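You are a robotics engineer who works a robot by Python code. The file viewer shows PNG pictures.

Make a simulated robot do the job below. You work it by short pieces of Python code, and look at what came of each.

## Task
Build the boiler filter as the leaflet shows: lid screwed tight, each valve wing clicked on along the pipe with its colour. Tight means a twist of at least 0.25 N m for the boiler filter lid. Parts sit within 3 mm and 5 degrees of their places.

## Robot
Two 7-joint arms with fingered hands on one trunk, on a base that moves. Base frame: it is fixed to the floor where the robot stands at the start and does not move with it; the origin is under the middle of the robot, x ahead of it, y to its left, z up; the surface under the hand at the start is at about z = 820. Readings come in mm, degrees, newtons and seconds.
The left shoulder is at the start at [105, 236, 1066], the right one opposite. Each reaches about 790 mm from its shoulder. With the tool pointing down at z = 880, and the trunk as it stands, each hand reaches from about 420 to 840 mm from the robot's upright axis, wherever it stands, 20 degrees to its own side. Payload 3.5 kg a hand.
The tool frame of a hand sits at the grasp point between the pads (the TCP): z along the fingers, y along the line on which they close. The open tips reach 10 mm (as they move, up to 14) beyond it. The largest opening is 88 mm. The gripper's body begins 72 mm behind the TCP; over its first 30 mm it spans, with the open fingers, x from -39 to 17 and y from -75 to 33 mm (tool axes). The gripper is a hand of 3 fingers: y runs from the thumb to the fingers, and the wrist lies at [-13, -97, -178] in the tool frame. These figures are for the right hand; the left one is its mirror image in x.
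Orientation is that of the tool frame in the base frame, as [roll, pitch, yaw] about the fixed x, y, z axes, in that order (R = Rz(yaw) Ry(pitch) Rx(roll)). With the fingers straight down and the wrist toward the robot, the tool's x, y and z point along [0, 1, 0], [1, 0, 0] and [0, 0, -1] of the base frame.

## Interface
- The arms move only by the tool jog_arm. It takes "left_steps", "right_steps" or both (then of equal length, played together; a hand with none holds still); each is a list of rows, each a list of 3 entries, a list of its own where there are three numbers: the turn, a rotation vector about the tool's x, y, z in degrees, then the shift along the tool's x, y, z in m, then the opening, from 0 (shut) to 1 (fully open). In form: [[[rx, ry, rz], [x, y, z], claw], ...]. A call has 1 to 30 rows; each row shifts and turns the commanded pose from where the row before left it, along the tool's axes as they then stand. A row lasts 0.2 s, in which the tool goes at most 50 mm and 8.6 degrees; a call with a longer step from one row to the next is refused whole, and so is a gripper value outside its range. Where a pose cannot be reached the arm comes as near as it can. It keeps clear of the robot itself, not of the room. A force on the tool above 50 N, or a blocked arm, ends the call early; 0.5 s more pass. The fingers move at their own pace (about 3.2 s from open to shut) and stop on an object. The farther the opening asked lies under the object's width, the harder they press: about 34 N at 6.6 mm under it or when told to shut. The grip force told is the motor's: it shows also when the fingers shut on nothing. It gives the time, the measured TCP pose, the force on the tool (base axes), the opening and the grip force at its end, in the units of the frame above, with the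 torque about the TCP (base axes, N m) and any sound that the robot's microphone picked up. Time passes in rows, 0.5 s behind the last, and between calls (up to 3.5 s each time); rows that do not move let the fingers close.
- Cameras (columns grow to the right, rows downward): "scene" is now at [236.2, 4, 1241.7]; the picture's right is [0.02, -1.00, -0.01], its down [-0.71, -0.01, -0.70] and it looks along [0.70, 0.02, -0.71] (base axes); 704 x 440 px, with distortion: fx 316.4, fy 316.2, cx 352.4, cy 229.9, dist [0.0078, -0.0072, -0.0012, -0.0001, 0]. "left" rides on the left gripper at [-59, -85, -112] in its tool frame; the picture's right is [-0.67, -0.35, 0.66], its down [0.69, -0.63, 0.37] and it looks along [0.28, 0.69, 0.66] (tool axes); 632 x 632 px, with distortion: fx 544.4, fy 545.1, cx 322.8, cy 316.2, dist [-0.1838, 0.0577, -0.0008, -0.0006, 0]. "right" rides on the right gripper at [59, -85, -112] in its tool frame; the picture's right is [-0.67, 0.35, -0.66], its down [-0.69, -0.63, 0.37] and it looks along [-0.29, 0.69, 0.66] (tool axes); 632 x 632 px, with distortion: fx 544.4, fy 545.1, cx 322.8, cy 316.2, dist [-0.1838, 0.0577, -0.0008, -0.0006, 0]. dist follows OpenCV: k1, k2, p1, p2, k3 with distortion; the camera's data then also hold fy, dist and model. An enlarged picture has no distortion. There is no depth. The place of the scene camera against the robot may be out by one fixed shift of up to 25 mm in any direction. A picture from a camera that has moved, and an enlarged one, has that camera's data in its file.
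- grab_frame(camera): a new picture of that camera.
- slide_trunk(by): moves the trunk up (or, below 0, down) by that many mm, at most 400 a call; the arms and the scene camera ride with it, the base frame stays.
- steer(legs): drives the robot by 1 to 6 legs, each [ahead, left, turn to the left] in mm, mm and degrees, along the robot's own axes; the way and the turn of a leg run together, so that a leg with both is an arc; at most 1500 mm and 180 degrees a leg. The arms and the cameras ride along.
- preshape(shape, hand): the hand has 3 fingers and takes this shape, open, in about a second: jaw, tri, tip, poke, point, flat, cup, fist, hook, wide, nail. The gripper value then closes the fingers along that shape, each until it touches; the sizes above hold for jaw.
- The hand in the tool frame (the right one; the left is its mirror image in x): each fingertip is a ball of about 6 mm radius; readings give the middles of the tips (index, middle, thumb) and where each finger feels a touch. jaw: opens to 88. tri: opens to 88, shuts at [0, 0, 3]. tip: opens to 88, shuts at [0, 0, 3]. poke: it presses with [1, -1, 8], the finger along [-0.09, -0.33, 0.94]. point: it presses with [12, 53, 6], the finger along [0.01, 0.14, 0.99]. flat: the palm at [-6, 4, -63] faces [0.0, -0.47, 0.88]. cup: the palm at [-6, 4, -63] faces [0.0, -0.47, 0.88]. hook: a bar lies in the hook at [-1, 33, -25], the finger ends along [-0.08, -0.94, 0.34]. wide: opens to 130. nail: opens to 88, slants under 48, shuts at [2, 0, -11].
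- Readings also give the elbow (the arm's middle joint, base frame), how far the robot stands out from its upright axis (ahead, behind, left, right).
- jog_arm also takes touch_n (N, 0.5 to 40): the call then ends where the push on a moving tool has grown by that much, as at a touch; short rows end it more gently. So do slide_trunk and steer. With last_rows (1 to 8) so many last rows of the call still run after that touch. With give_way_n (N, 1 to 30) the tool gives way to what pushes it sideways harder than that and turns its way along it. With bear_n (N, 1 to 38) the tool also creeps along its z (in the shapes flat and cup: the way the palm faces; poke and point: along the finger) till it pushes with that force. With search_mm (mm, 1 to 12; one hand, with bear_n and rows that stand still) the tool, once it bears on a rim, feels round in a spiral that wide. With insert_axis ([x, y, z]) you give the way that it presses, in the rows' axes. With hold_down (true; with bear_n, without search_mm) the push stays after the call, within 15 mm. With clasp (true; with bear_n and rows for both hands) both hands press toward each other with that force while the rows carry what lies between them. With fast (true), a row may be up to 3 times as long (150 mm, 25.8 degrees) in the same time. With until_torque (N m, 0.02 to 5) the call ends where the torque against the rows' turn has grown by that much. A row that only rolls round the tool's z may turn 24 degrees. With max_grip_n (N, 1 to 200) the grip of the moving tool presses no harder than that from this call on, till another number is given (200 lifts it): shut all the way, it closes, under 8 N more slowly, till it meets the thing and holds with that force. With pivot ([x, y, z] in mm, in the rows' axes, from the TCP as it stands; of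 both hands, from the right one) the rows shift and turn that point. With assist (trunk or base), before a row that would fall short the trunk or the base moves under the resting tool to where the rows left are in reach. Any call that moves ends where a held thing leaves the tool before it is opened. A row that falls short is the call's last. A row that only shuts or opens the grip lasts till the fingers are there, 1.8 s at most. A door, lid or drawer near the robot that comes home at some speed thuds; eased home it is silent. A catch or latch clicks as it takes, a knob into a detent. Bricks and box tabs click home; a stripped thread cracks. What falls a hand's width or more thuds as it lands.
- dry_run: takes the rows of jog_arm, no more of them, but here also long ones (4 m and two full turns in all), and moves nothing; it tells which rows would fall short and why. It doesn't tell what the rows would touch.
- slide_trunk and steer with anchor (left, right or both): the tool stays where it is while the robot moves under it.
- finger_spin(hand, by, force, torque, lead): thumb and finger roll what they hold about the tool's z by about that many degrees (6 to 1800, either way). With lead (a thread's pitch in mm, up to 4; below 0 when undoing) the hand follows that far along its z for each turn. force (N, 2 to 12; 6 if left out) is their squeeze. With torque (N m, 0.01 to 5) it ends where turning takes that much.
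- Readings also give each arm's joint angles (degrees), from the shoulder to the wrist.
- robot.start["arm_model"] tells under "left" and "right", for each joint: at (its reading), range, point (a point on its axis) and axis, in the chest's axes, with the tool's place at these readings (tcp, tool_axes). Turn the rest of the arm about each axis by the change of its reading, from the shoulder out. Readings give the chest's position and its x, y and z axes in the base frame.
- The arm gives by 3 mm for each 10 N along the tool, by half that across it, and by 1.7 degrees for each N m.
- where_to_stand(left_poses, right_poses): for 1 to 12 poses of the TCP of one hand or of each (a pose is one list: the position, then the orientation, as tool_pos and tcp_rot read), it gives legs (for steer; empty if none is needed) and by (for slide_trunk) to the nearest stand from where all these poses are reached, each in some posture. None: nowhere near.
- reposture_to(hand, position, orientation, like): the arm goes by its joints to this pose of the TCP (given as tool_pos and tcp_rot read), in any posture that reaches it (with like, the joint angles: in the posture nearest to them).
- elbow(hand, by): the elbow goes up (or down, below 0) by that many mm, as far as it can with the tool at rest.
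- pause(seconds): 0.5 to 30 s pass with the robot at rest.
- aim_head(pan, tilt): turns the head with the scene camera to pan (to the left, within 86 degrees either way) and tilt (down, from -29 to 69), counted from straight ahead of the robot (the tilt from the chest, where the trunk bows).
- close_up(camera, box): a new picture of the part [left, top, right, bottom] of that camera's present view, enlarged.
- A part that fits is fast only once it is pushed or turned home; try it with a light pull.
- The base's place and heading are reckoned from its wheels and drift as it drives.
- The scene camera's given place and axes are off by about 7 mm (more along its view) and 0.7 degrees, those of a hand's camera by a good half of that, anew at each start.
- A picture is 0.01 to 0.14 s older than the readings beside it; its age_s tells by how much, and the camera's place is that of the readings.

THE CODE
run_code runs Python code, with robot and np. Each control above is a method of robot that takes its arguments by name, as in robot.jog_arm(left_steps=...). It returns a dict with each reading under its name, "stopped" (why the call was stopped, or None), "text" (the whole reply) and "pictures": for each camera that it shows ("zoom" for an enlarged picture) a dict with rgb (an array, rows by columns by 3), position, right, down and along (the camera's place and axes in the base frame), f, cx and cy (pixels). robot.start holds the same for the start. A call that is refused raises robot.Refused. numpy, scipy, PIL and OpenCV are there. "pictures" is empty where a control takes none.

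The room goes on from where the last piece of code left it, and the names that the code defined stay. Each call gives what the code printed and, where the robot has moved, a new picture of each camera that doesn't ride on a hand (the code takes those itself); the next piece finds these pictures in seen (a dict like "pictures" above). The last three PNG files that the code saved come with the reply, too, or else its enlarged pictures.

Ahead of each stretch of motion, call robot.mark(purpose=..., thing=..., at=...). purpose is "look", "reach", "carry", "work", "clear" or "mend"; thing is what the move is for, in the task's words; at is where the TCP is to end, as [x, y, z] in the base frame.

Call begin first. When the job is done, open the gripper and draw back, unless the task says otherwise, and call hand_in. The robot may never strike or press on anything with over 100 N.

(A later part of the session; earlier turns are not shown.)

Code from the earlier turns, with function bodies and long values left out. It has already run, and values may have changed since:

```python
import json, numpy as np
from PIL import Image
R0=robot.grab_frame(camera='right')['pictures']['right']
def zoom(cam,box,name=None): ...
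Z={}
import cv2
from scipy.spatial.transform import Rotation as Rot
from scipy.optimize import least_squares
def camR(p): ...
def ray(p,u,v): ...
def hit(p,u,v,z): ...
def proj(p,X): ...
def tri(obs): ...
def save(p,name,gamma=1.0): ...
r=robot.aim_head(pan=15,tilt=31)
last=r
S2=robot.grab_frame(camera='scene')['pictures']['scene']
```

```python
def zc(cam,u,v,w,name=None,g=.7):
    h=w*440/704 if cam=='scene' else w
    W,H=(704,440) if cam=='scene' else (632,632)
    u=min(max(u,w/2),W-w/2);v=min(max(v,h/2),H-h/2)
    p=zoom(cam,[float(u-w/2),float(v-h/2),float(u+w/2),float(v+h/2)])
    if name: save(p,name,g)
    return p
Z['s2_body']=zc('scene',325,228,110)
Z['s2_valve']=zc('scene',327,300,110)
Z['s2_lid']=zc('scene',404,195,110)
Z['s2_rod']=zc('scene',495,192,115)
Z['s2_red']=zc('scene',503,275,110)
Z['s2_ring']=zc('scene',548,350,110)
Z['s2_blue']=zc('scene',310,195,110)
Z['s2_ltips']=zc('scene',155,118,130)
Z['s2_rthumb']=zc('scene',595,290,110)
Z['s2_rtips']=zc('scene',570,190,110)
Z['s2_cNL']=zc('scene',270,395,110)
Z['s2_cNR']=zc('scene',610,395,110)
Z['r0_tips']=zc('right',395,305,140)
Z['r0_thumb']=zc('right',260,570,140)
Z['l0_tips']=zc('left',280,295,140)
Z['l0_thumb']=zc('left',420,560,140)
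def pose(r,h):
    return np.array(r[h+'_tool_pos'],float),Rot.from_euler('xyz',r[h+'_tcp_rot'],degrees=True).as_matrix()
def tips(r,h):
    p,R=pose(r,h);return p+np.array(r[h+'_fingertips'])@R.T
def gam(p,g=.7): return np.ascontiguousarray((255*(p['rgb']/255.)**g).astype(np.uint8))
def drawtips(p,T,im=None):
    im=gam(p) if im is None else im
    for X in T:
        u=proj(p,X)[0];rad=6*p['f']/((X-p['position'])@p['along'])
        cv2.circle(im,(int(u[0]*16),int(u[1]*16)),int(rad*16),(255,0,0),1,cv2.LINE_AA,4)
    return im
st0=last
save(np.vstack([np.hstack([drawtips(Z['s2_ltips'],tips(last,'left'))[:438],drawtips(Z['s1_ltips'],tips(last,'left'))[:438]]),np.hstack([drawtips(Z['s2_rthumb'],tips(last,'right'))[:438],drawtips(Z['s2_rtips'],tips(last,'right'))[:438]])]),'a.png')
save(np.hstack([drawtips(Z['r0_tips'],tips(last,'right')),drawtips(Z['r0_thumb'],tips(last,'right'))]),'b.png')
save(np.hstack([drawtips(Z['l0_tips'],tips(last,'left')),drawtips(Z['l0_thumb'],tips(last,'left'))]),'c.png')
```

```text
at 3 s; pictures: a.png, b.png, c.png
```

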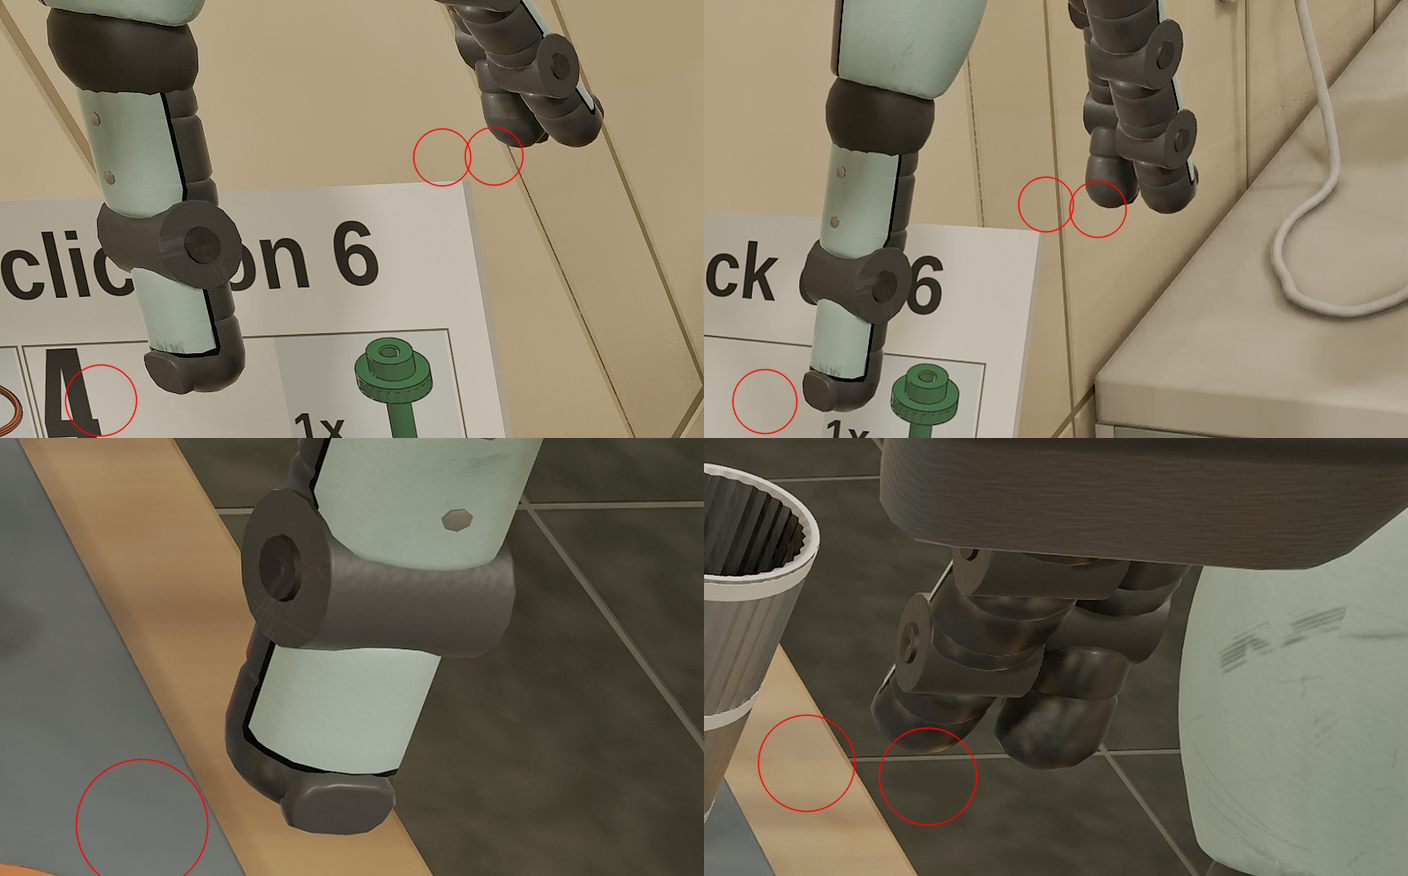

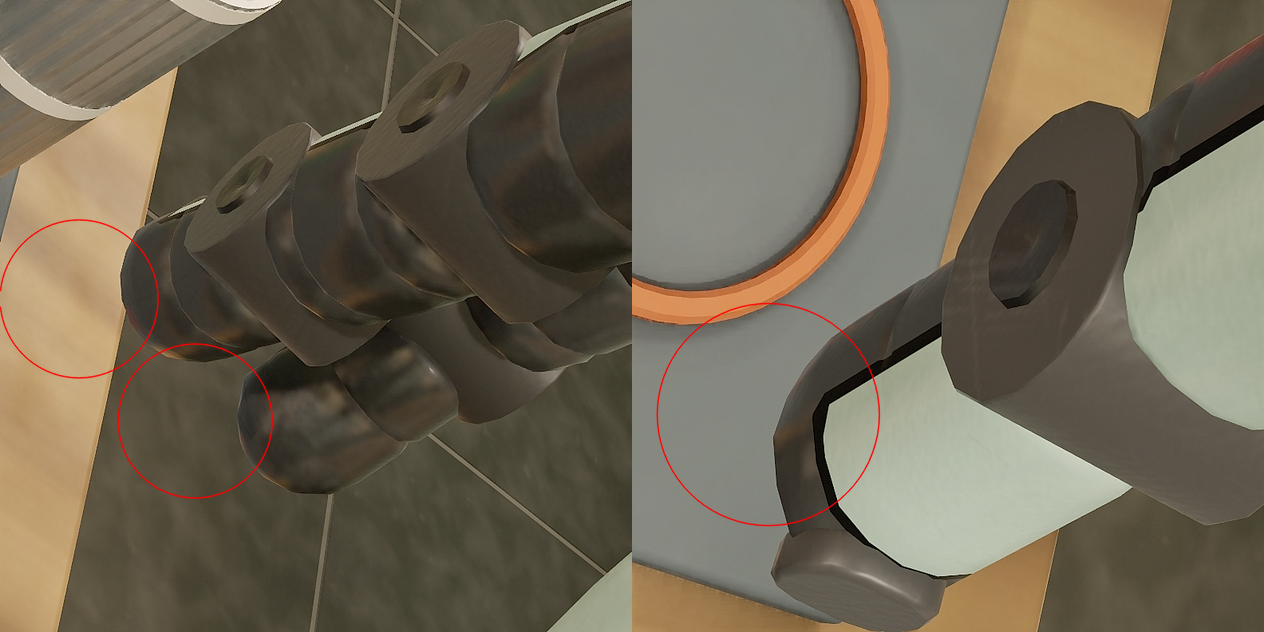

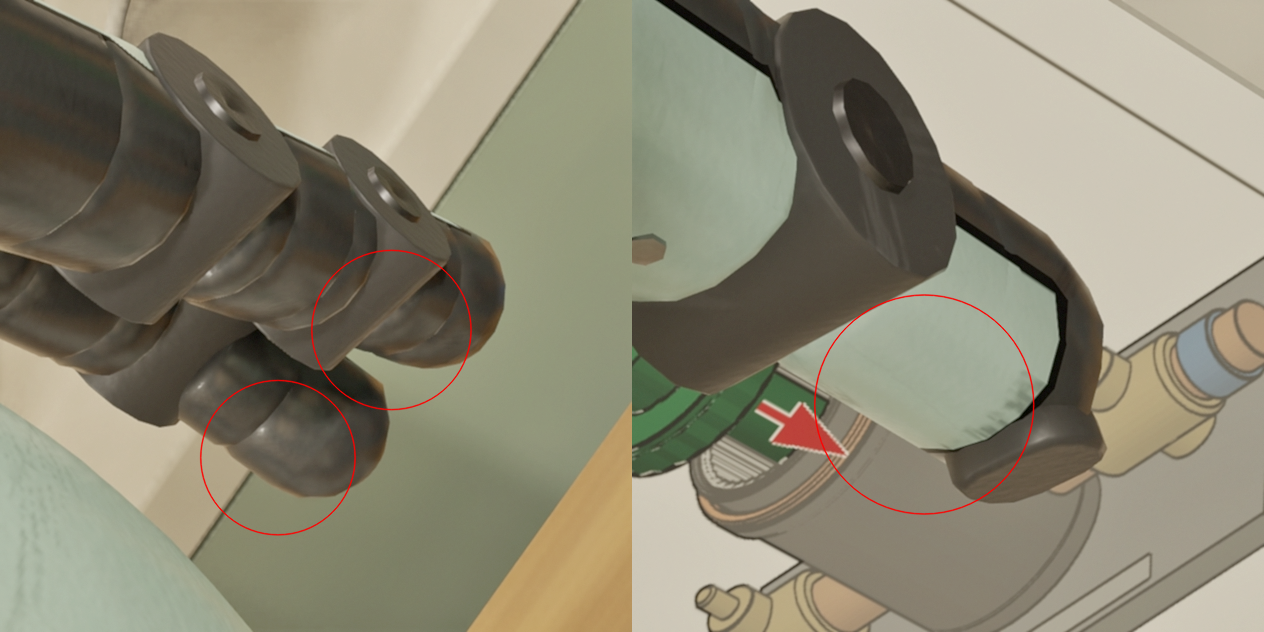

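```python
def grid(keys,name,g=.7,ims=None):
    ims=[gam(Z[k],g) for k in keys] if ims is None else ims
    H=max(i.shape[0] for i in ims);W=max(i.shape[1] for i in ims)
    if H<500: H=450
    ims=[np.pad(i,((0,max(0,H-i.shape[0])),(0,W-i.shape[1]),(0,0)))[:H] for i in ims]
    if len(ims)%2 and len(ims)>1: ims.append(ims[0]*0)
    out=np.vstack([np.hstack(ims[i:i+2]) for i in range(0,len(ims),2)])
    save(out,name)
grid(['s2_body','s2_valve','s2_lid','s2_rod'],'a.png',.6)
grid(['s2_red','s2_ring','s2_blue','s2_cNR'],'b.png')
```

```text
at 3 s; pictures: a.png, b.png
```

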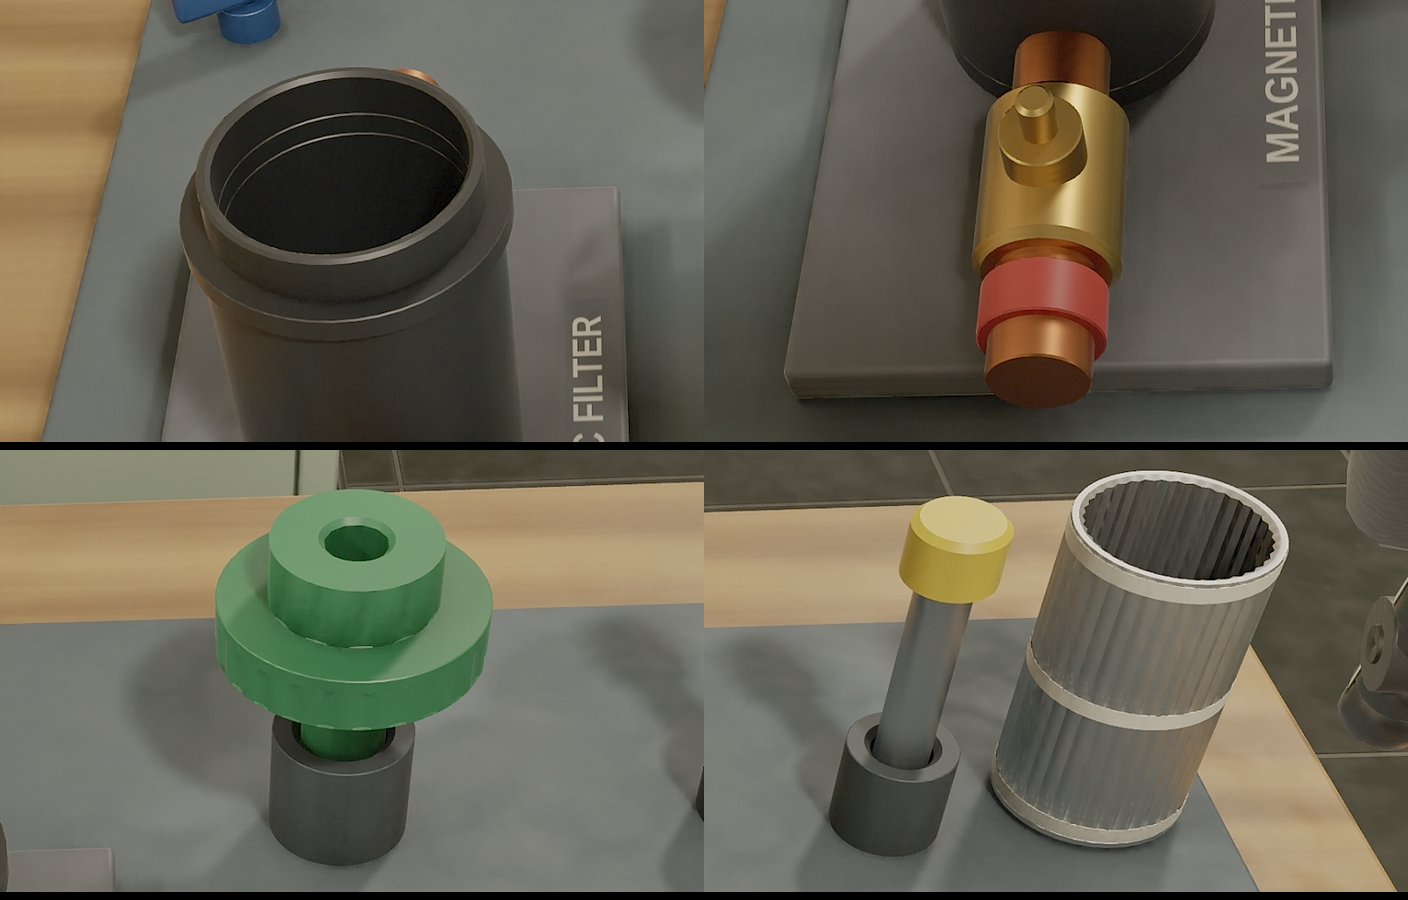

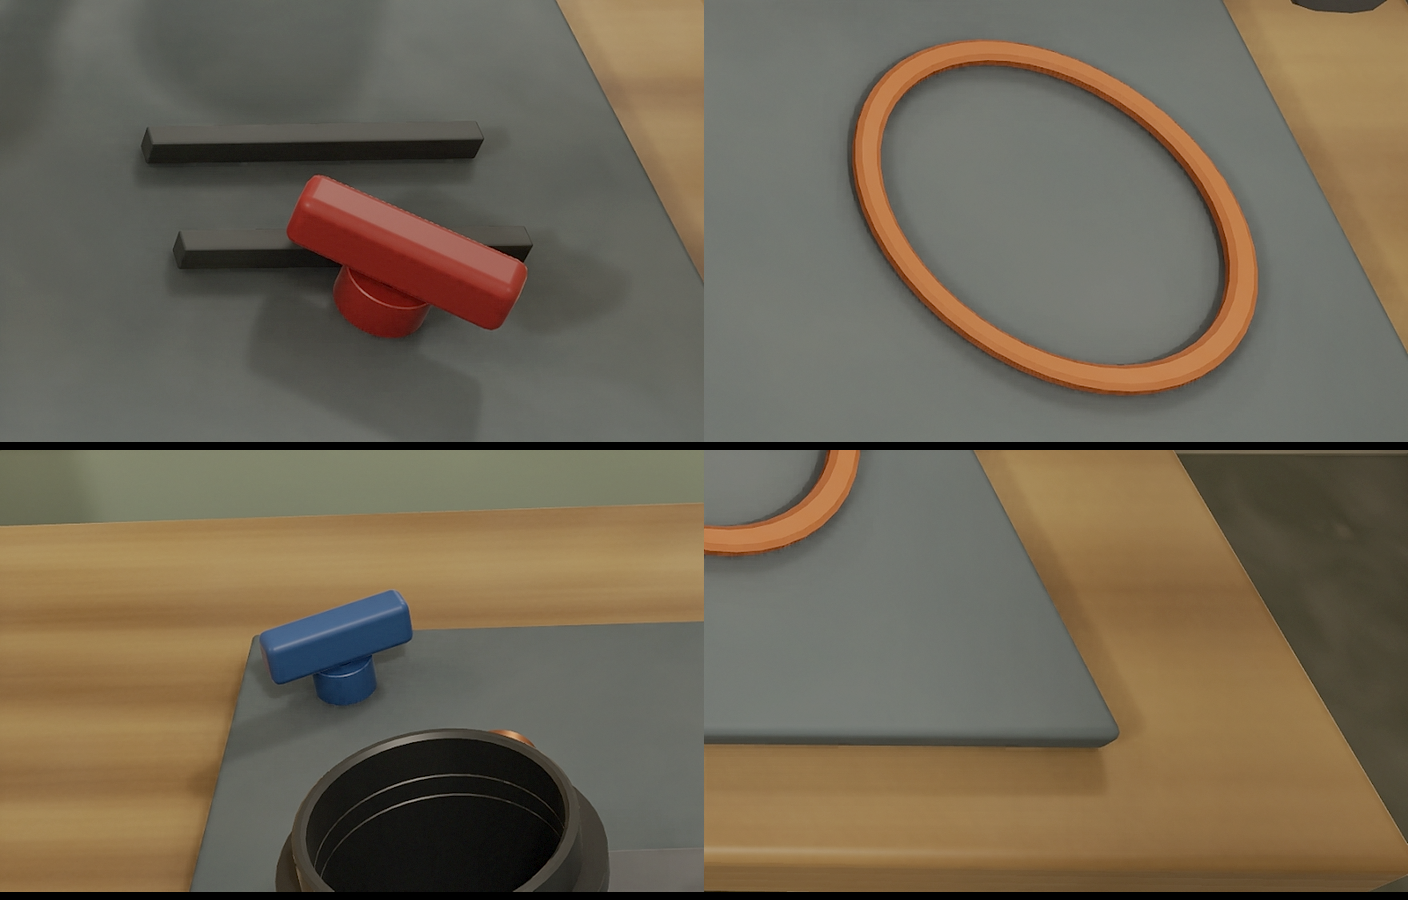

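```python
Z['r0_plate']=zc('right',60,70,120)
Z['l0_lid']=zc('left',580,65,130)
Z['l0_cnt']=zc('left',450,60,110)
Z['r0_cnt']=zc('right',260,55,110)
Z['s2_cnt']=zc('scene',400,140,110)
Z['l0_plate']=zc('left',570,320,110)
Z['l0_leaf']=zc('left',495,450,110)
Z['s2_leaf']=zc('scene',240,245,110)
Z['s2_leaf2']=zc('scene',175,125,110)
Z['l0_leaf2']=zc('left',300,400,110)
grid(['r0_plate','l0_lid','l0_cnt','r0_cnt'],'a.png')
grid(['l0_plate','l0_leaf','l0_leaf2'],'b.png')
grid(['s2_cnt','s2_leaf','s2_leaf2','s2_cNL'],'c.png')
```

```text
at 3 s; pictures: a.png, b.png, c.png
```

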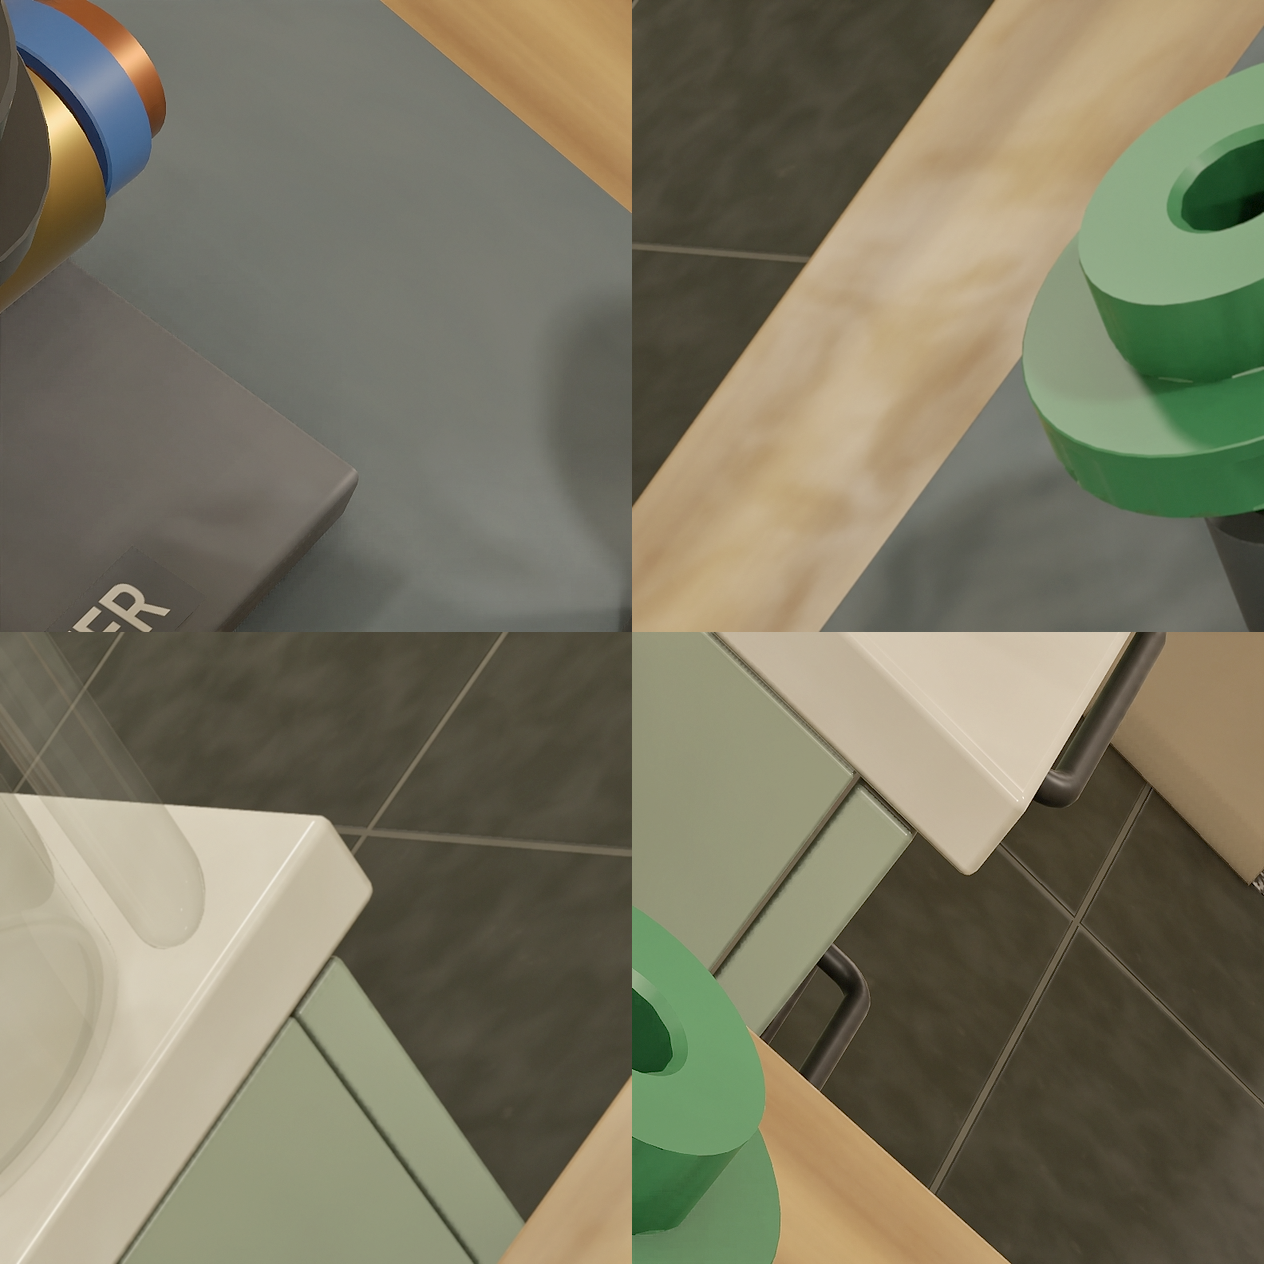

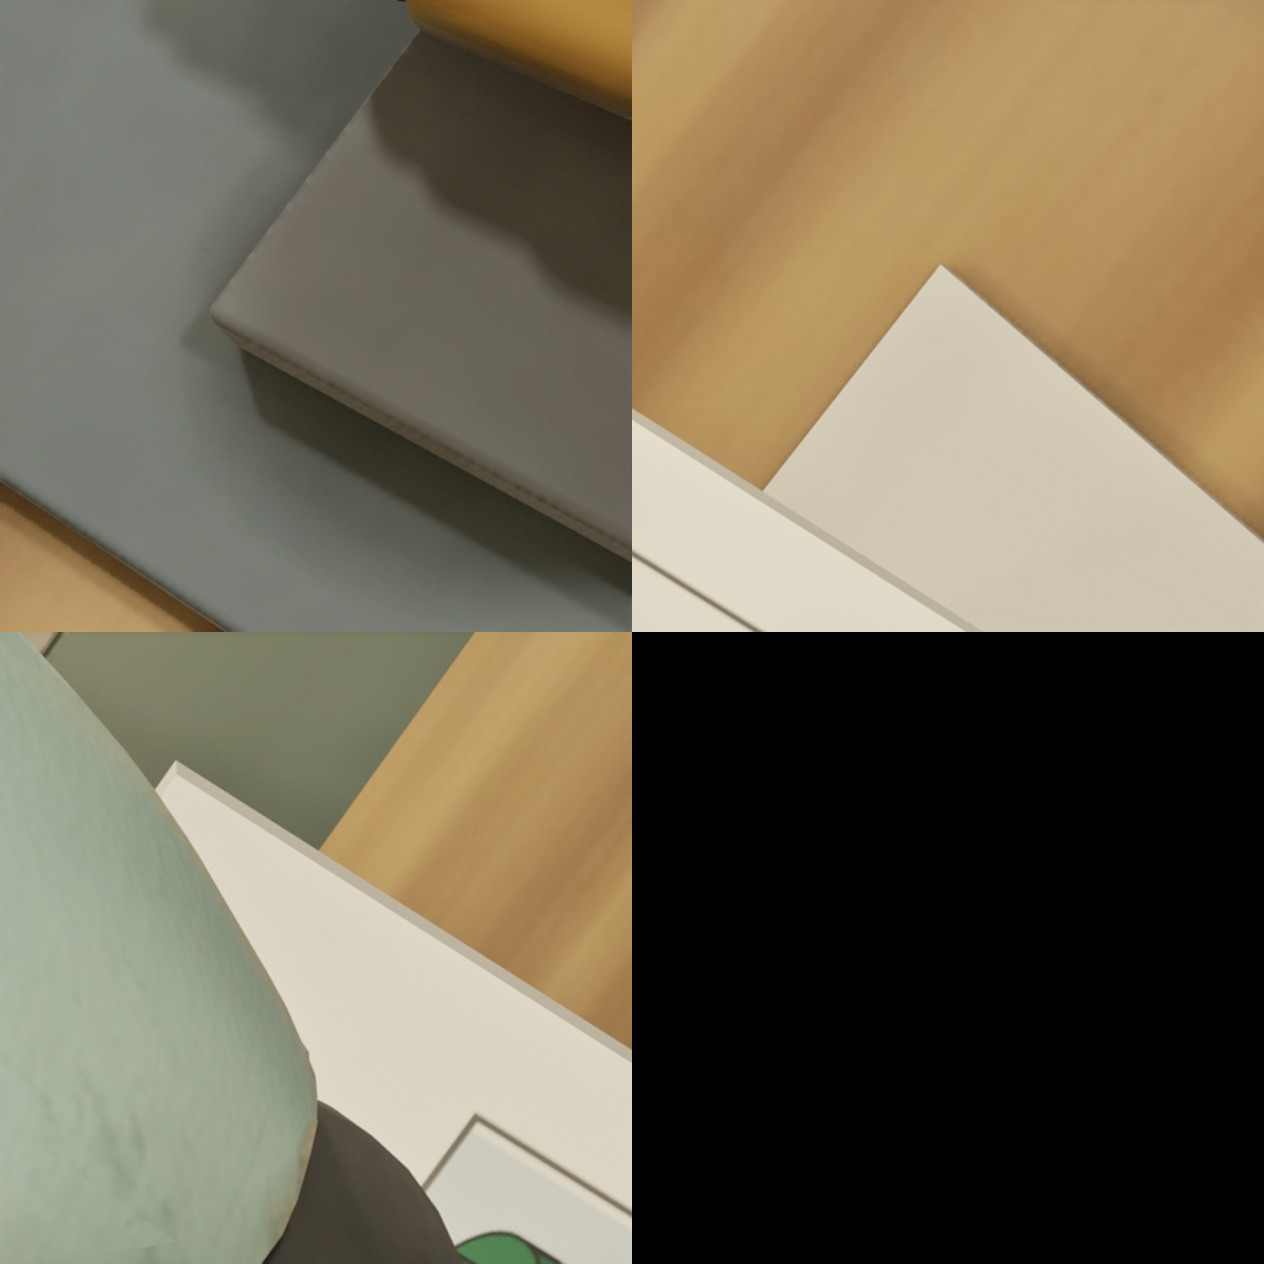

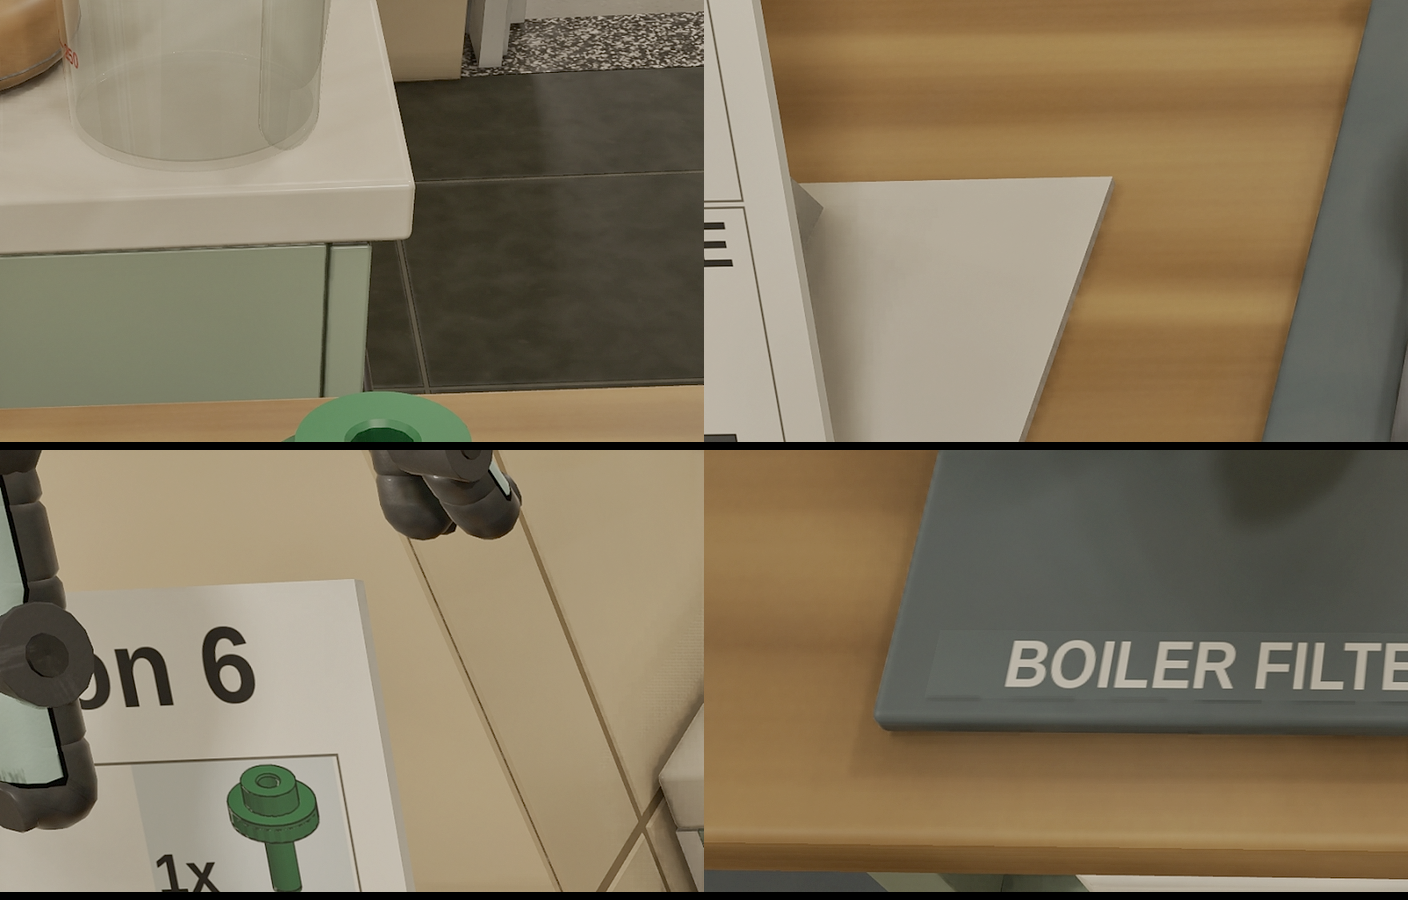

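```python
PO={ # tie points
'cnt_top':[('l0_cnt',322,187),('r0_cnt',389,171),('s2_cnt',412,186)],
'cnt_bot':[('l0_cnt',371,258),('r0_cnt',338,241),('s2_cnt',409,238)],
'cnt_gap':[('l0_cnt',296,384),('r0_cnt',227,145),('s2_cnt',328,243)],
'floor':[('r0_cnt',445,289),('s2_cnt',428,390)],
'leafb':[('l0_leaf',309,264),('s2_leaf',408,177)],
'leaft':[('l0_leaf2',177,143),('s2_leaf2',355,129),('s1_ltips',335,231)],
'leaff':[('l0_leaf2',476,485),('s2_leaf2',337,305),('s1_ltips',305,362),('s2_ltips',448,329)],
'plFR':[('r0_plate',358,475),('s2_body',618,187),('s0_body',550,140),('s1_body',547,222)],
'plFL':[('l0_plate',211,315),('s1_body',150,136),('s1_blue',259,399)],
'matFL':[('l0_blue',99,499),('s0_blue',203,178),('s1_blue',233,165),('s2_blue',253,186)],
'b1':[('r0_red',190,59),('s0_red',165,151),('s2_red',146,127)],
'b2':[('r0_red',569,304),('s0_red',430,108),('s2_red',478,121)],
'b3':[('r0_red',563,329),('s0_red',436,122),('s2_red',484,139)],
'b4':[('r0_red',118,215),('s0_red',198,237),('s2_red',178,230)],
'b5':[('r0_red',520,459),('s0_red',474,191),('s2_red',526,226)],
'rth':[('r0_thumb',401,244),('s2_rthumb',281,130)],
'lth':[('l0_thumb',243,135),('s2_ltips',203,244),('s1_ltips',181,286)],
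'rix':[('r0_tips',243,183),('s2_rtips',205,205)],
'lix':[('l0_tips',392,195),('s2_ltips',560,64),('s1_ltips',478,138)],
'lidc':[('s0_lid',329,85),('s1_lid',368,93),('r0_lid',408,197),('s2_lid',357,88)],
'rodc':[('r0_rod',365,117),('s2_rod',259,69)],
}
TR=tips(st0,'right');TL=tips(st0,'left')
SO=[('r0_tips',TR[0],[(121,280),(131,240),(129,322),(160,352),(195,361)],0),
('r0_tips',TR[1],[(238,415),(247,378),(252,463),(285,490),(325,494)],0),
('l0_tips',TL[0],[(505,288),(491,245),(497,325),(465,359),(430,367)],0),
('l0_tips',TL[1],[(388,420),(380,385),(378,461),(345,491),(312,497)],0),
('r0_thumb',TR[2],[(142,440),(162,380),(198,340),(149,495)],1),
('l0_thumb',TL[2],[(471,330),(450,277),(425,243),(466,390)],1),
('s2_ltips',TL[2],[(244,360),(236,380),(208,393)],1),
('s2_ltips',TL[1],[(482,115),(490,137),(512,147)],0),
('s2_ltips',TL[0],[(548,132),(572,146),(593,137)],0),
('s1_ltips',TL[2],[(177,380),(166,401),(140,412)],1),
('s1_ltips',TL[1],[(381,180),(390,201),(408,208)],0),
('s1_ltips',TL[0],[(441,203),(463,213),(483,205)],0),
('s2_rtips',TR[0],[(167,268),(183,298),(220,314)],0),
('s2_rtips',TR[1],[(290,285),(310,319),(350,331)],0),
('s2_rthumb',TR[2],[(225,290),(237,333),(262,360)],1),
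]
CO=[]   # circle edge observations: (key, circle name, points)
CIRC={} # name -> (centre name, z name, r name)
PAR={'cs':np.zeros(6),'cl':np.zeros(6),'cr':np.zeros(6),'ss':np.zeros(3),'rad':np.array([6.,6.3])}
PRI={'cs':(np.zeros(6),np.array([5,5,8,.6,.6,.6])),'cl':(np.zeros(6),np.array([4,4,5,.4,.4,.4])),'cr':(np.zeros(6),np.array([4,4,5,.4,.4,.4])),'ss':(np.zeros(3),np.ones(3)*10),'rad':(np.array([6,6.3]),np.array([.3,.4]))}
def cal(k,P=None,p=None):
    P=PAR if P is None else P
    p=Z[k] if p is None else p
    c=P['c'+k[0]]
    if '_R' not in p: p['_R']=camR(p)
    R=p['_R'];o=p['position']+R@c[:3]+(P['ss'] if k[0]=='s' else 0)
    R2=R@Rot.from_rotvec(np.radians(c[3:])).as_matrix()
    v='v_'+k.split('_')[0]
    if v in P:
        o=o+P[v][:3];R2=Rot.from_rotvec(np.radians(P[v][3:])).as_matrix()@R2
    q=dict(p);q.update(position=o,right=R2[:,0],down=R2[:,1],along=R2[:,2],R=R2);return q
def rays(q,uv):
    uv=np.asarray(uv,float);d=np.c_[(uv[:,0]-q['cx'])/q['f'],(uv[:,1]-q['cy'])/q['f'],np.ones(len(uv))]@q['R'].T
    return d/np.linalg.norm(d,axis=1)[:,None]
def pj(q,X):
    c=(np.atleast_2d(X)-q['position'])@q['R'];return c[:,:2]/c[:,2:]*q['f']+[q['cx'],q['cy']]
def circ(n,P=None):
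    P=PAR if P is None else P
    a,b,c=CIRC[n];return np.r_[P[a],P[b]],P[c][0]
def circres(q,C,r,uv):
    def g(uv):
        d=rays(q,uv);X=q['position']+d*((C[2]-q['position'][2])/d[:,2])[:,None];return np.linalg.norm(X[:,:2]-C[:2],axis=1)-r
    uv=np.asarray(uv,float);g0=g(uv);gr=np.hypot(g(uv+[1,0])-g0,g(uv+[0,1])-g0);return g0/gr
EXTRA=[]
def resid(P,verbose=False):
    Q={};out=[]
    def q(k):
        if k not in Q: Q[k]=cal(k,P)
        return Q[k]
    for n,obs in PO.items():
        e=np.concatenate([pj(q(k),P['p_'+n])[0]-[u,v] for k,u,v in obs]);out.append(e/1.5)
        if verbose and np.abs(e).max()>verbose: print(n,P['p_'+n],e)
    for k,C,uv,j in SO:
        d=rays(q(k),uv);w=C-q(k)['position'];e=np.linalg.norm(np.cross(d,w),axis=1)-P['rad'][j];out.append(e/.5)
        if verbose and np.abs(e).max()>verbose*.25: print(k,e)
    for k,n,uv in CO:
        C,r=circ(n,P);e=circres(q(k),C,r,uv);out.append(e/max(1,np.sqrt(len(uv)/6)))
        if verbose and np.sqrt((e**2).mean())>verbose*.5: print(k,n,len(e),round(e.mean(),2),round(e.std(),2))
    for n,(m,s) in PRI.items(): out.append((P[n]-m)/s)
    for f in EXTRA: out.append(np.atleast_1d(f(P)))
    return np.concatenate(out)
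def BA(verbose=2):
    for n,obs in PO.items():
        if 'p_'+n not in PAR: PAR['p_'+n]=tri([(cal(k),u,v) for k,u,v in obs])[0]
    for k in set([o[0] for v in PO.values() for o in v]+[o[0] for o in CO]):
        v='v_'+k.split('_')[0]
        if v not in PAR: PAR[v]=np.zeros(6);PRI[v]=(np.zeros(6),np.array([.25]*3+[.05]*3))
    ks=list(PAR);sz=np.cumsum([0]+[len(PAR[k]) for k in ks])
    un=lambda x:{k:x[sz[i]:sz[i+1]] for i,k in enumerate(ks)}
    s=least_squares(lambda x:resid(un(x)),np.concatenate([PAR[k] for k in ks]),loss='soft_l1',x_scale='jac',max_nfev=30)
    PAR.update(un(s.x.copy()))
    global SD
    SD=un(np.sqrt(np.diag(np.linalg.pinv(s.jac.T@s.jac))))
    print('cost',s.cost,len(s.fun));resid(PAR,verbose)
    for k in ['cs','ss','cl','cr','rad']: print(k,PAR[k],SD[k])
import time;t=time.time();BA(.01);print(time.time()-t)
print(SD['p_lidc'],SD['p_b1'])
```

```text
cost 801.5182801793102 232
cnt_top [946.   106.93 855.41] [ 0.38  0.55  1.09  1.42 -2.57 -3.87]
cnt_bot [947.98 106.06 832.17] [-0.33 -0.75 -0.94  2.87 -0.74 -3.44]
cnt_gap [938.44 136.37 831.1 ] [-0.55 -1.76 -0.69  1.08 -1.15  0.05]
floor [ 416.27   21.7  1127.75] [-121.55   -0.19  294.3   -51.59]
leafb [565.72 349.66 828.89] [ 0.27  0.63  2.99 -6.2 ]
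leaft [ 523.05  340.19 1089.59] [-1.21 -3.03  1.59  9.11  0.63  6.1 ]
leaff [ 504.78  344.   1065.48] [  0.79  -2.39  -1.12  -0.49 -22.99   1.02  -1.4    0.05]
plFR [616.76 136.95 858.03] [ 3.15 -2.43 -2.    3.07 -3.44  1.69  4.63  7.78]
plFL [604.28 256.12 842.14] [ 1.41  0.36  1.53 -1.56 -0.63 -2.38]
matFL [713.59 317.84 832.5 ] [-0.17  6.69  3.13  0.05  0.8  -1.29  1.68 -0.73]
b1 [566.79 -38.9  860.44] [-1.13  1.08 -2.13 -1.78  2.35 -0.9 ]
b2 [ 609.25 -123.56  833.02] [ 0.06 -4.42  2.62  0.4   0.04  1.93]
b3 [ 605.93 -125.58  830.8 ] [-1.39 -6.11  3.75 -0.19  1.27  0.86]
b4 [534.86 -45.4  863.48] [-0.88  0.8  -2.95 -1.84  2.68 -0.4 ]
b5 [ 570.95 -128.18  840.68] [ 0.01 -5.05  0.82  0.39  0.57  2.1 ]
rth [ 355.2   -45.55 1100.64] [  0.67   0.74 -52.79  -0.24]
lth [ 431.15  303.48 1124.66] [ 0.73 -1.   -1.64  0.33  0.14 -1.73]
rix [ 526.43  -75.71 1034.14] [  6.08   0.28 -19.61   1.57]
lix [ 525.39  303.39 1112.53] [-1.47 -0.21 11.78 22.16  0.56 19.02]
lidc [651.06  81.14 944.89] [-9.81  0.31  0.86  1.65  3.79  0.26 -6.71 -0.1 ]
rodc [ 561.93  -18.59 1028.87] [-0.7  -1.14 20.63  0.46]
r0_tips [-2.87 -0.73 -2.12  0.99  3.65]
r0_tips [-2.67 -1.05 -0.77  2.49  5.33]
l0_tips [ 4.37  6.53  1.92 -1.56 -3.62]
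l0_tips [ 4.32  6.21  1.48 -1.96 -3.86]
r0_thumb [-6.66 -6.46 -4.05 -4.3 ]
l0_thumb [3.97 5.55 6.46 1.5 ]
s2_ltips [ 5.5   3.28 -1.02]
s2_ltips [-0.8  -3.94 -0.72]
s2_ltips [-2.42  0.83  5.3 ]
s1_ltips [7.1  4.85 0.39]
s1_ltips [-1.67 -2.09  1.91]
s1_ltips [-2.43  2.22  6.23]
s2_rtips [ 0.9  -0.3   2.96]
s2_rtips [ 0.66 -0.14  3.61]
s2_rthumb [-0.32 -2.54 -1.84]
cs [-2.73  0.33 -2.89 -0.06  0.03 -0.44] [3.48 4.18 2.91 0.19 0.27 0.16]
ss [-1.51  1.7   0.09] [2.97 3.95 4.78]
cl [-0.32 -5.36  1.67  0.28 -0.1  -0.22] [1.89 2.96 3.3  0.35 0.33 0.31]
cr [ 0.37 -0.17 -0.53 -0.11  0.17 -0.99] [2.44 1.31 3.02 0.27 0.27 0.3 ]
rad [7.53 9.87] [1.97 2.01]
5.382947683334351
[7.7  2.32 5.82] [10.53  2.93 12.5 ]
at 3 s; pictures: none, as the robot has not moved
```

```python
fl=PO.pop('floor');PAR.pop('p_floor')
def BA(verbose=2,loss='soft_l1',nf=40):
    for n,obs in PO.items():
        if 'p_'+n not in PAR: PAR['p_'+n]=tri([(cal(k),u,v) for k,u,v in obs])[0]
    for k in set([o[0] for v in PO.values() for o in v]+[o[0] for o in CO]):
        v='v_'+k.split('_')[0]
        if v not in PAR: PAR[v]=np.zeros(6);PRI[v]=(np.zeros(6),np.array([.25]*3+[.05]*3))
    ks=list(PAR);sz=np.cumsum([0]+[len(PAR[k]) for k in ks])
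    un=lambda x:{k:x[sz[i]:sz[i+1]] for i,k in enumerate(ks)}
    x=np.concatenate([PAR[k] for k in ks]).astype(float)
    F=lambda x:resid(un(x))
    for it in range(nf):
        f=F(x);J=np.array([(F(x+1e-4*e)-f)/1e-4 for e in np.eye(len(x))]).T
        dx=np.zeros(len(x))
        for j in range(1 if loss=='linear' else 15):
            w=np.ones(len(f)) if (loss=='linear' or (it==0 and j==0)) else (1+(f+J@dx)**2)**-.25
            A=J*w[:,None];H=A.T@A+1e-6*np.eye(len(x));dx=-np.linalg.solve(H,A.T@(f*w))
        x=x+dx
        if np.abs(dx).max()<.15: break
    PAR.update(un(x.copy()))
    global SD
    SD=un(np.sqrt(np.diag(np.linalg.inv(H))))
    print('it',it,'cost',(F(x)**2).sum(),len(f));resid(PAR,verbose)
    for k in ['cs','ss','cl','cr','rad']: print(k,PAR[k],SD[k])
BA(100,'linear',8);BA(.01,nf=6)
print(SD['p_lidc'],SD['p_b1'])
```

```text
it 7 cost 676.1357005599409 228
cs [-16.55  -2.89  -1.71  -0.63  -0.81  -1.38] [1.72 4.02 2.4  0.11 0.14 0.08]
ss [ -0.57 -11.83  -2.52] [1.77 2.07 4.45]
cl [-4.54 -0.26 -1.75 -0.85  0.48 -0.85] [0.75 0.52 0.66 0.14 0.22 0.17]
cr [ 4.56  0.1   6.3   0.55 -1.3  -1.62] [0.49 0.6  0.86 0.16 0.13 0.1 ]
rad [5.92 7.48] [0.15 0.26]
it 5 cost 825.6973585493577 228
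cnt_top [943.27 116.93 847.46] [ 0.66  1.06  1.22 -0.48  0.04 -0.11]
cnt_bot [943.72 116.31 824.98] [-0.48 -0.66 -1.22  0.29  0.46 -0.12]
cnt_gap [934.69 146.49 823.37] [-1.27 -2.43 -1.77  0.05  0.71  2.89]
leafb [556.97 357.1  820.25] [ 0.02  0.49  0.82 -0.67]
leaft [ 518.4   349.1  1085.93] [-0.07  0.27 -0.28  0.17  2.72 -0.27]
leaff [ 500.85  353.95 1059.08] [  0.12  -0.08   0.68  -0.69 -21.71   0.39   0.11  -0.12]
plFR [622.56 144.8  844.24] [ 0.35 -0.41  0.54 -0.15 -0.93  0.02 -0.3   1.81]
plFL [597.84 262.23 834.5 ] [-0.01 -0.27  0.81  0.37 -1.5  -0.06]
matFL [705.23 325.52 827.1 ] [ 0.35  1.32  0.45  0.57  0.18 -2.87  1.23 -1.7 ]
b1 [579.29 -37.52 840.32] [-0.33 -0.33  0.9  -0.17  0.01  0.15]
b2 [ 595.69 -113.68  844.79] [ 0.76  0.84 -0.36 -0.42 -1.33  0.16]
b3 [ 593.98 -116.39  840.77] [-0.59 -0.04  1.23 -0.42 -0.19 -0.2 ]
b4 [546.4  -45.02 843.31] [-0.36 -0.55  0.61 -0.16  0.38  0.39]
b5 [ 565.21 -121.71  844.73] [ 1.16  0.83 -0.64 -0.25 -1.39  0.26]
rth [ 362.58  -52.78 1091.71] [-0.53 -0.23  0.98 -0.26]
lth [ 426.24  311.63 1120.16] [-0.05 -0.22 -2.03  2.04  1.25 -0.51]
rix [ 480.75  -56.73 1065.2 ] [ 0.64  1.08 -4.51 -0.58]
lix [ 516.67  309.24 1114.07] [-0.33 -0.81 -1.72  1.21 -0.05  1.48]
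lidc [657.94  86.88 934.1 ] [-1.46 -0.27 -0.43  0.86  0.28 -0.08  1.45 -0.12]
rodc [690.06 -27.86 941.64] [ 0.28 -0.26 -0.03  0.45]
r0_tips [-1.66  0.43 -0.89  2.14  4.7 ]
r0_tips [-1.74  0.07 -0.07  3.08  5.82]
l0_tips [-0.48 -0.11 -0.63 -0.53 -0.43]
l0_tips [-0.5  -0.39 -0.26  0.06  0.2 ]
r0_thumb [-2.15 -0.71  1.71 -1.14]
l0_thumb [0.56 0.5  0.48 0.2 ]
s2_ltips [ 0.19  0.2  -0.22]
s2_ltips [0.38 0.85 0.2 ]
s2_ltips [-0.91 -0.28 -0.05]
s1_ltips [0.36 0.49 0.24]
s1_ltips [0.57 0.27 0.05]
s1_ltips [-0.17 -0.21  0.04]
s2_rtips [ 0.35 -2.07  1.16]
s2_rtips [ 0.2  -1.85  1.96]
s2_rthumb [ 0.14 -2.22 -1.26]
cs [-10.56  -0.32  -0.06  -0.57  -0.42  -1.29] [2.21 4.07 2.44 0.12 0.19 0.1 ]
ss [-4.27 -5.22  1.91] [1.93 2.85 4.55]
cl [-3.83 -0.04 -2.73 -0.81  0.23 -0.79] [0.85 0.62 0.73 0.17 0.25 0.2 ]
cr [ 4.59  0.86  5.45  0.24 -1.06 -1.54] [0.61 0.76 1.26 0.2  0.16 0.12]
rad [5.9  7.61] [0.18 0.35]
[3.68 0.74 2.71] [4.62 1.23 5.57]
at 3 s; pictures: none, as the robot has not moved
```

```python
PO['leaff'].pop(2)
SO_b=SO;SO=[]
SC=[]
for k,C,uv,j in SO_b:
    q=cal(k);D=np.linalg.norm(C-q['position']);d=rays(q,uv)
    ang=np.arcsin([6,6.6][j]/D)
    n=np.linalg.lstsq(d,np.ones(len(d)),rcond=None)[0];n/=np.linalg.norm(n)
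    u0=pj(q,q['position']+n*100)[0]
    s=least_squares(lambda u:(np.arccos(d@rays(q,[u])[0])-ang)*D,u0)
    SC.append((k,C,s.x));print(k,s.x,s.fun)
def fsc(P):
    o=[]
    for k,C,u in SC:
        q=cal(k,P);o.append(np.cross(rays(q,[u])[0],C-q['position'])/.4)
    return np.concatenate(o)
EXTRA=[fsc]
BA(100,'linear',5);print(fsc(PAR).reshape(-1,3)*.4)
EXTRA=[];SO=SO_b
BA(.01,nf=6)
print(SD['p_lidc'],SD['p_b1'])
```

```text
r0_tips [201.61 280.85] [-0.09 -0.02  0.11  0.04 -0.1 ]
r0_tips [317.46 415.83] [-0.06 -0.02  0.05  0.08 -0.11]
l0_tips [426.69 289.51] [-0.02 -0.03  0.02  0.06 -0.08]
l0_tips [312.62 421.38] [-0.07  0.03  0.02  0.05 -0.04]
r0_thumb [271.23 445.85] [ 0.1   0.07 -0.09 -0.11]
l0_thumb [350.94 336.46] [ 0.04 -0.07  0.04 -0.01]
s2_ltips [197.63 353.7 ] [ 0.02 -0.02  0.01]
s2_ltips [513.01 118.29] [-0.18  0.27 -0.18]
s2_ltips [569.56 114.3 ] [-0.17  0.23 -0.17]
s1_ltips [142.02 376.7 ] [ 0.08 -0.1   0.07]
s1_ltips [408.79 179.85] [ 0.03 -0.05  0.04]
s1_ltips [463.98 184.46] [ 0.02 -0.03  0.03]
s2_rtips [223.95 264.97] [ 0.1  -0.14  0.09]
s2_rtips [348.69 281.87] [ 0.05 -0.07  0.05]
s2_rthumb [313.36 305.55] [ 0.02 -0.05  0.03]
it 3 cost 55.86606183242777 216
cs [-3.42  2.26 -2.53 -0.1   0.54 -0.07] [1.72 4.03 2.39 0.1  0.12 0.06]
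ss [-6.3  14.88 -3.29] [1.72 1.92 4.43]
cl [-2.84  2.92 -0.92  0.02 -0.04  0.15] [0.69 0.5  0.64 0.13 0.2  0.16]
cr [-7.57 -0.1   4.19 -0.26 -0.4  -0.21] [0.47 0.54 0.8  0.13 0.13 0.1 ]
rad [6.  6.3] [0.3 0.4]
[[-0.1   0.38 -0.33]
 [ 0.11 -0.07  0.18]
 [-0.12  0.34  0.01]
 [-0.23  0.19 -0.17]
 [-0.19 -0.22  0.07]
 [ 0.42  0.03  0.15]
 [ 0.33 -0.17  0.13]
 [-0.11 -0.19 -0.63]
 [-0.16  0.23  0.1 ]
 [ 0.42 -0.1   0.46]
 [-0.05 -0.03 -0.14]
 [ 0.   -0.05 -0.06]
 [-0.01  0.37 -0.22]
 [ 0.18 -0.04  0.27]
 [-0.01 -0.33  0.19]]
it 2 cost 53.53040332936861 226
cnt_top [944.01 111.58 847.88] [ 0.96  1.62  1.04 -0.19 -0.09 -1.56]
cnt_bot [944.84 111.08 825.33] [-0.26 -0.39 -1.44  0.61  0.31 -1.59]
cnt_gap [936.43 141.46 823.92] [-1.21 -2.44 -2.02  0.19  0.54  1.45]
leafb [559.55 357.95 824.22] [-0.01 -0.29 -0.45  0.38]
leaft [ 518.51  348.57 1086.27] [-0.07 -0.08 -0.45  0.17  0.49  0.28]
leaff [ 501.32  353.76 1059.87] [-0.01 -0.15  0.04 -0.06 -0.42  0.41]
plFR [626.8  148.88 839.14] [ 0.4  -0.67  0.27  0.26 -0.28 -0.37 -0.31  2.67]
plFL [597.07 263.49 839.45] [ 0.01  0.17  1.52  0.17 -0.64 -0.3 ]
matFL [708.13 324.59 828.94] [ 0.23  0.85  0.22  0.19  0.26 -1.26  0.77 -0.61]
b1 [578.25 -33.28 834.15] [-0.37 -0.56  0.96 -0.11  0.2   0.32]
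b2 [ 592.88 -110.42  838.2 ] [ 1.06  0.82 -0.82 -0.   -1.03  0.03]
b3 [ 591.22 -113.11  834.  ] [-0.4  -0.1   0.66  0.02  0.   -0.31]
b4 [544.88 -39.93 836.91] [-0.44 -0.87  0.65 -0.21  0.67  0.71]
b5 [ 561.89 -117.62  837.96] [ 1.49  0.78 -1.23  0.04 -1.    0.21]
rth [ 356.25  -42.49 1087.16] [-0.41 -0.18  0.72 -0.2 ]
lth [ 425.99  312.44 1119.83] [-0.05  0.05 -0.29  0.24  0.67 -0.07]
rix [ 452.75  -41.75 1076.4 ] [ 0.25  0.52 -0.87 -0.43]
lix [ 515.51  308.93 1113.88] [-0.1  -0.3  -0.3   0.31 -0.24  0.4 ]
lidc [660.51  89.42 929.14] [-0.26  0.23 -0.12 -0.29  0.11 -0.23  0.63  0.44]
rodc [688.96 -27.05 937.02] [ 0.3  -0.25 -0.05  0.46]
r0_tips [ 0.01  0.37 -0.07 -0.35 -0.56]
r0_tips [-0.   -0.03  0.22  0.34  0.19]
l0_tips [-0.12 -0.01 -0.18 -0.18 -0.29]
l0_tips [-0.21 -0.12 -0.07  0.04  0.01]
r0_thumb [ 0.18  0.01 -0.33  0.02]
l0_thumb [ 0.17  0.11  0.16 -0.07]
s2_ltips [-0.06  0.1   0.07]
s2_ltips [0.29 0.88 0.28]
s2_ltips [-0.37  0.04 -0.25]
s1_ltips [ 0.23  0.17 -0.02]
s1_ltips [-0.04 -0.03  0.08]
s1_ltips [-0.    0.05  0.11]
s2_rtips [ 0.39 -0.16 -0.19]
s2_rtips [-0.09 -0.05  0.28]
s2_rthumb [-0.27 -0.08  0.12]
cs [-3.3   2.64 -2.89  0.    0.6  -0.13] [1.88 4.25 2.51 0.12 0.12 0.07]
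ss [-6.12 15.4  -3.92] [1.82 1.98 4.68]
cl [-2.43  3.13 -0.86  0.08 -0.1   0.06] [0.76 0.49 0.67 0.13 0.22 0.16]
cr [-8.03 -0.07  3.91 -0.23 -0.28 -0.18] [0.52 0.54 0.95 0.14 0.14 0.1 ]
rad [5.96 7.03] [0.18 0.22]
[3.3  0.59 2.4 ] [4.45 1.14 5.34]
at 3 s; pictures: none, as the robot has not moved
```

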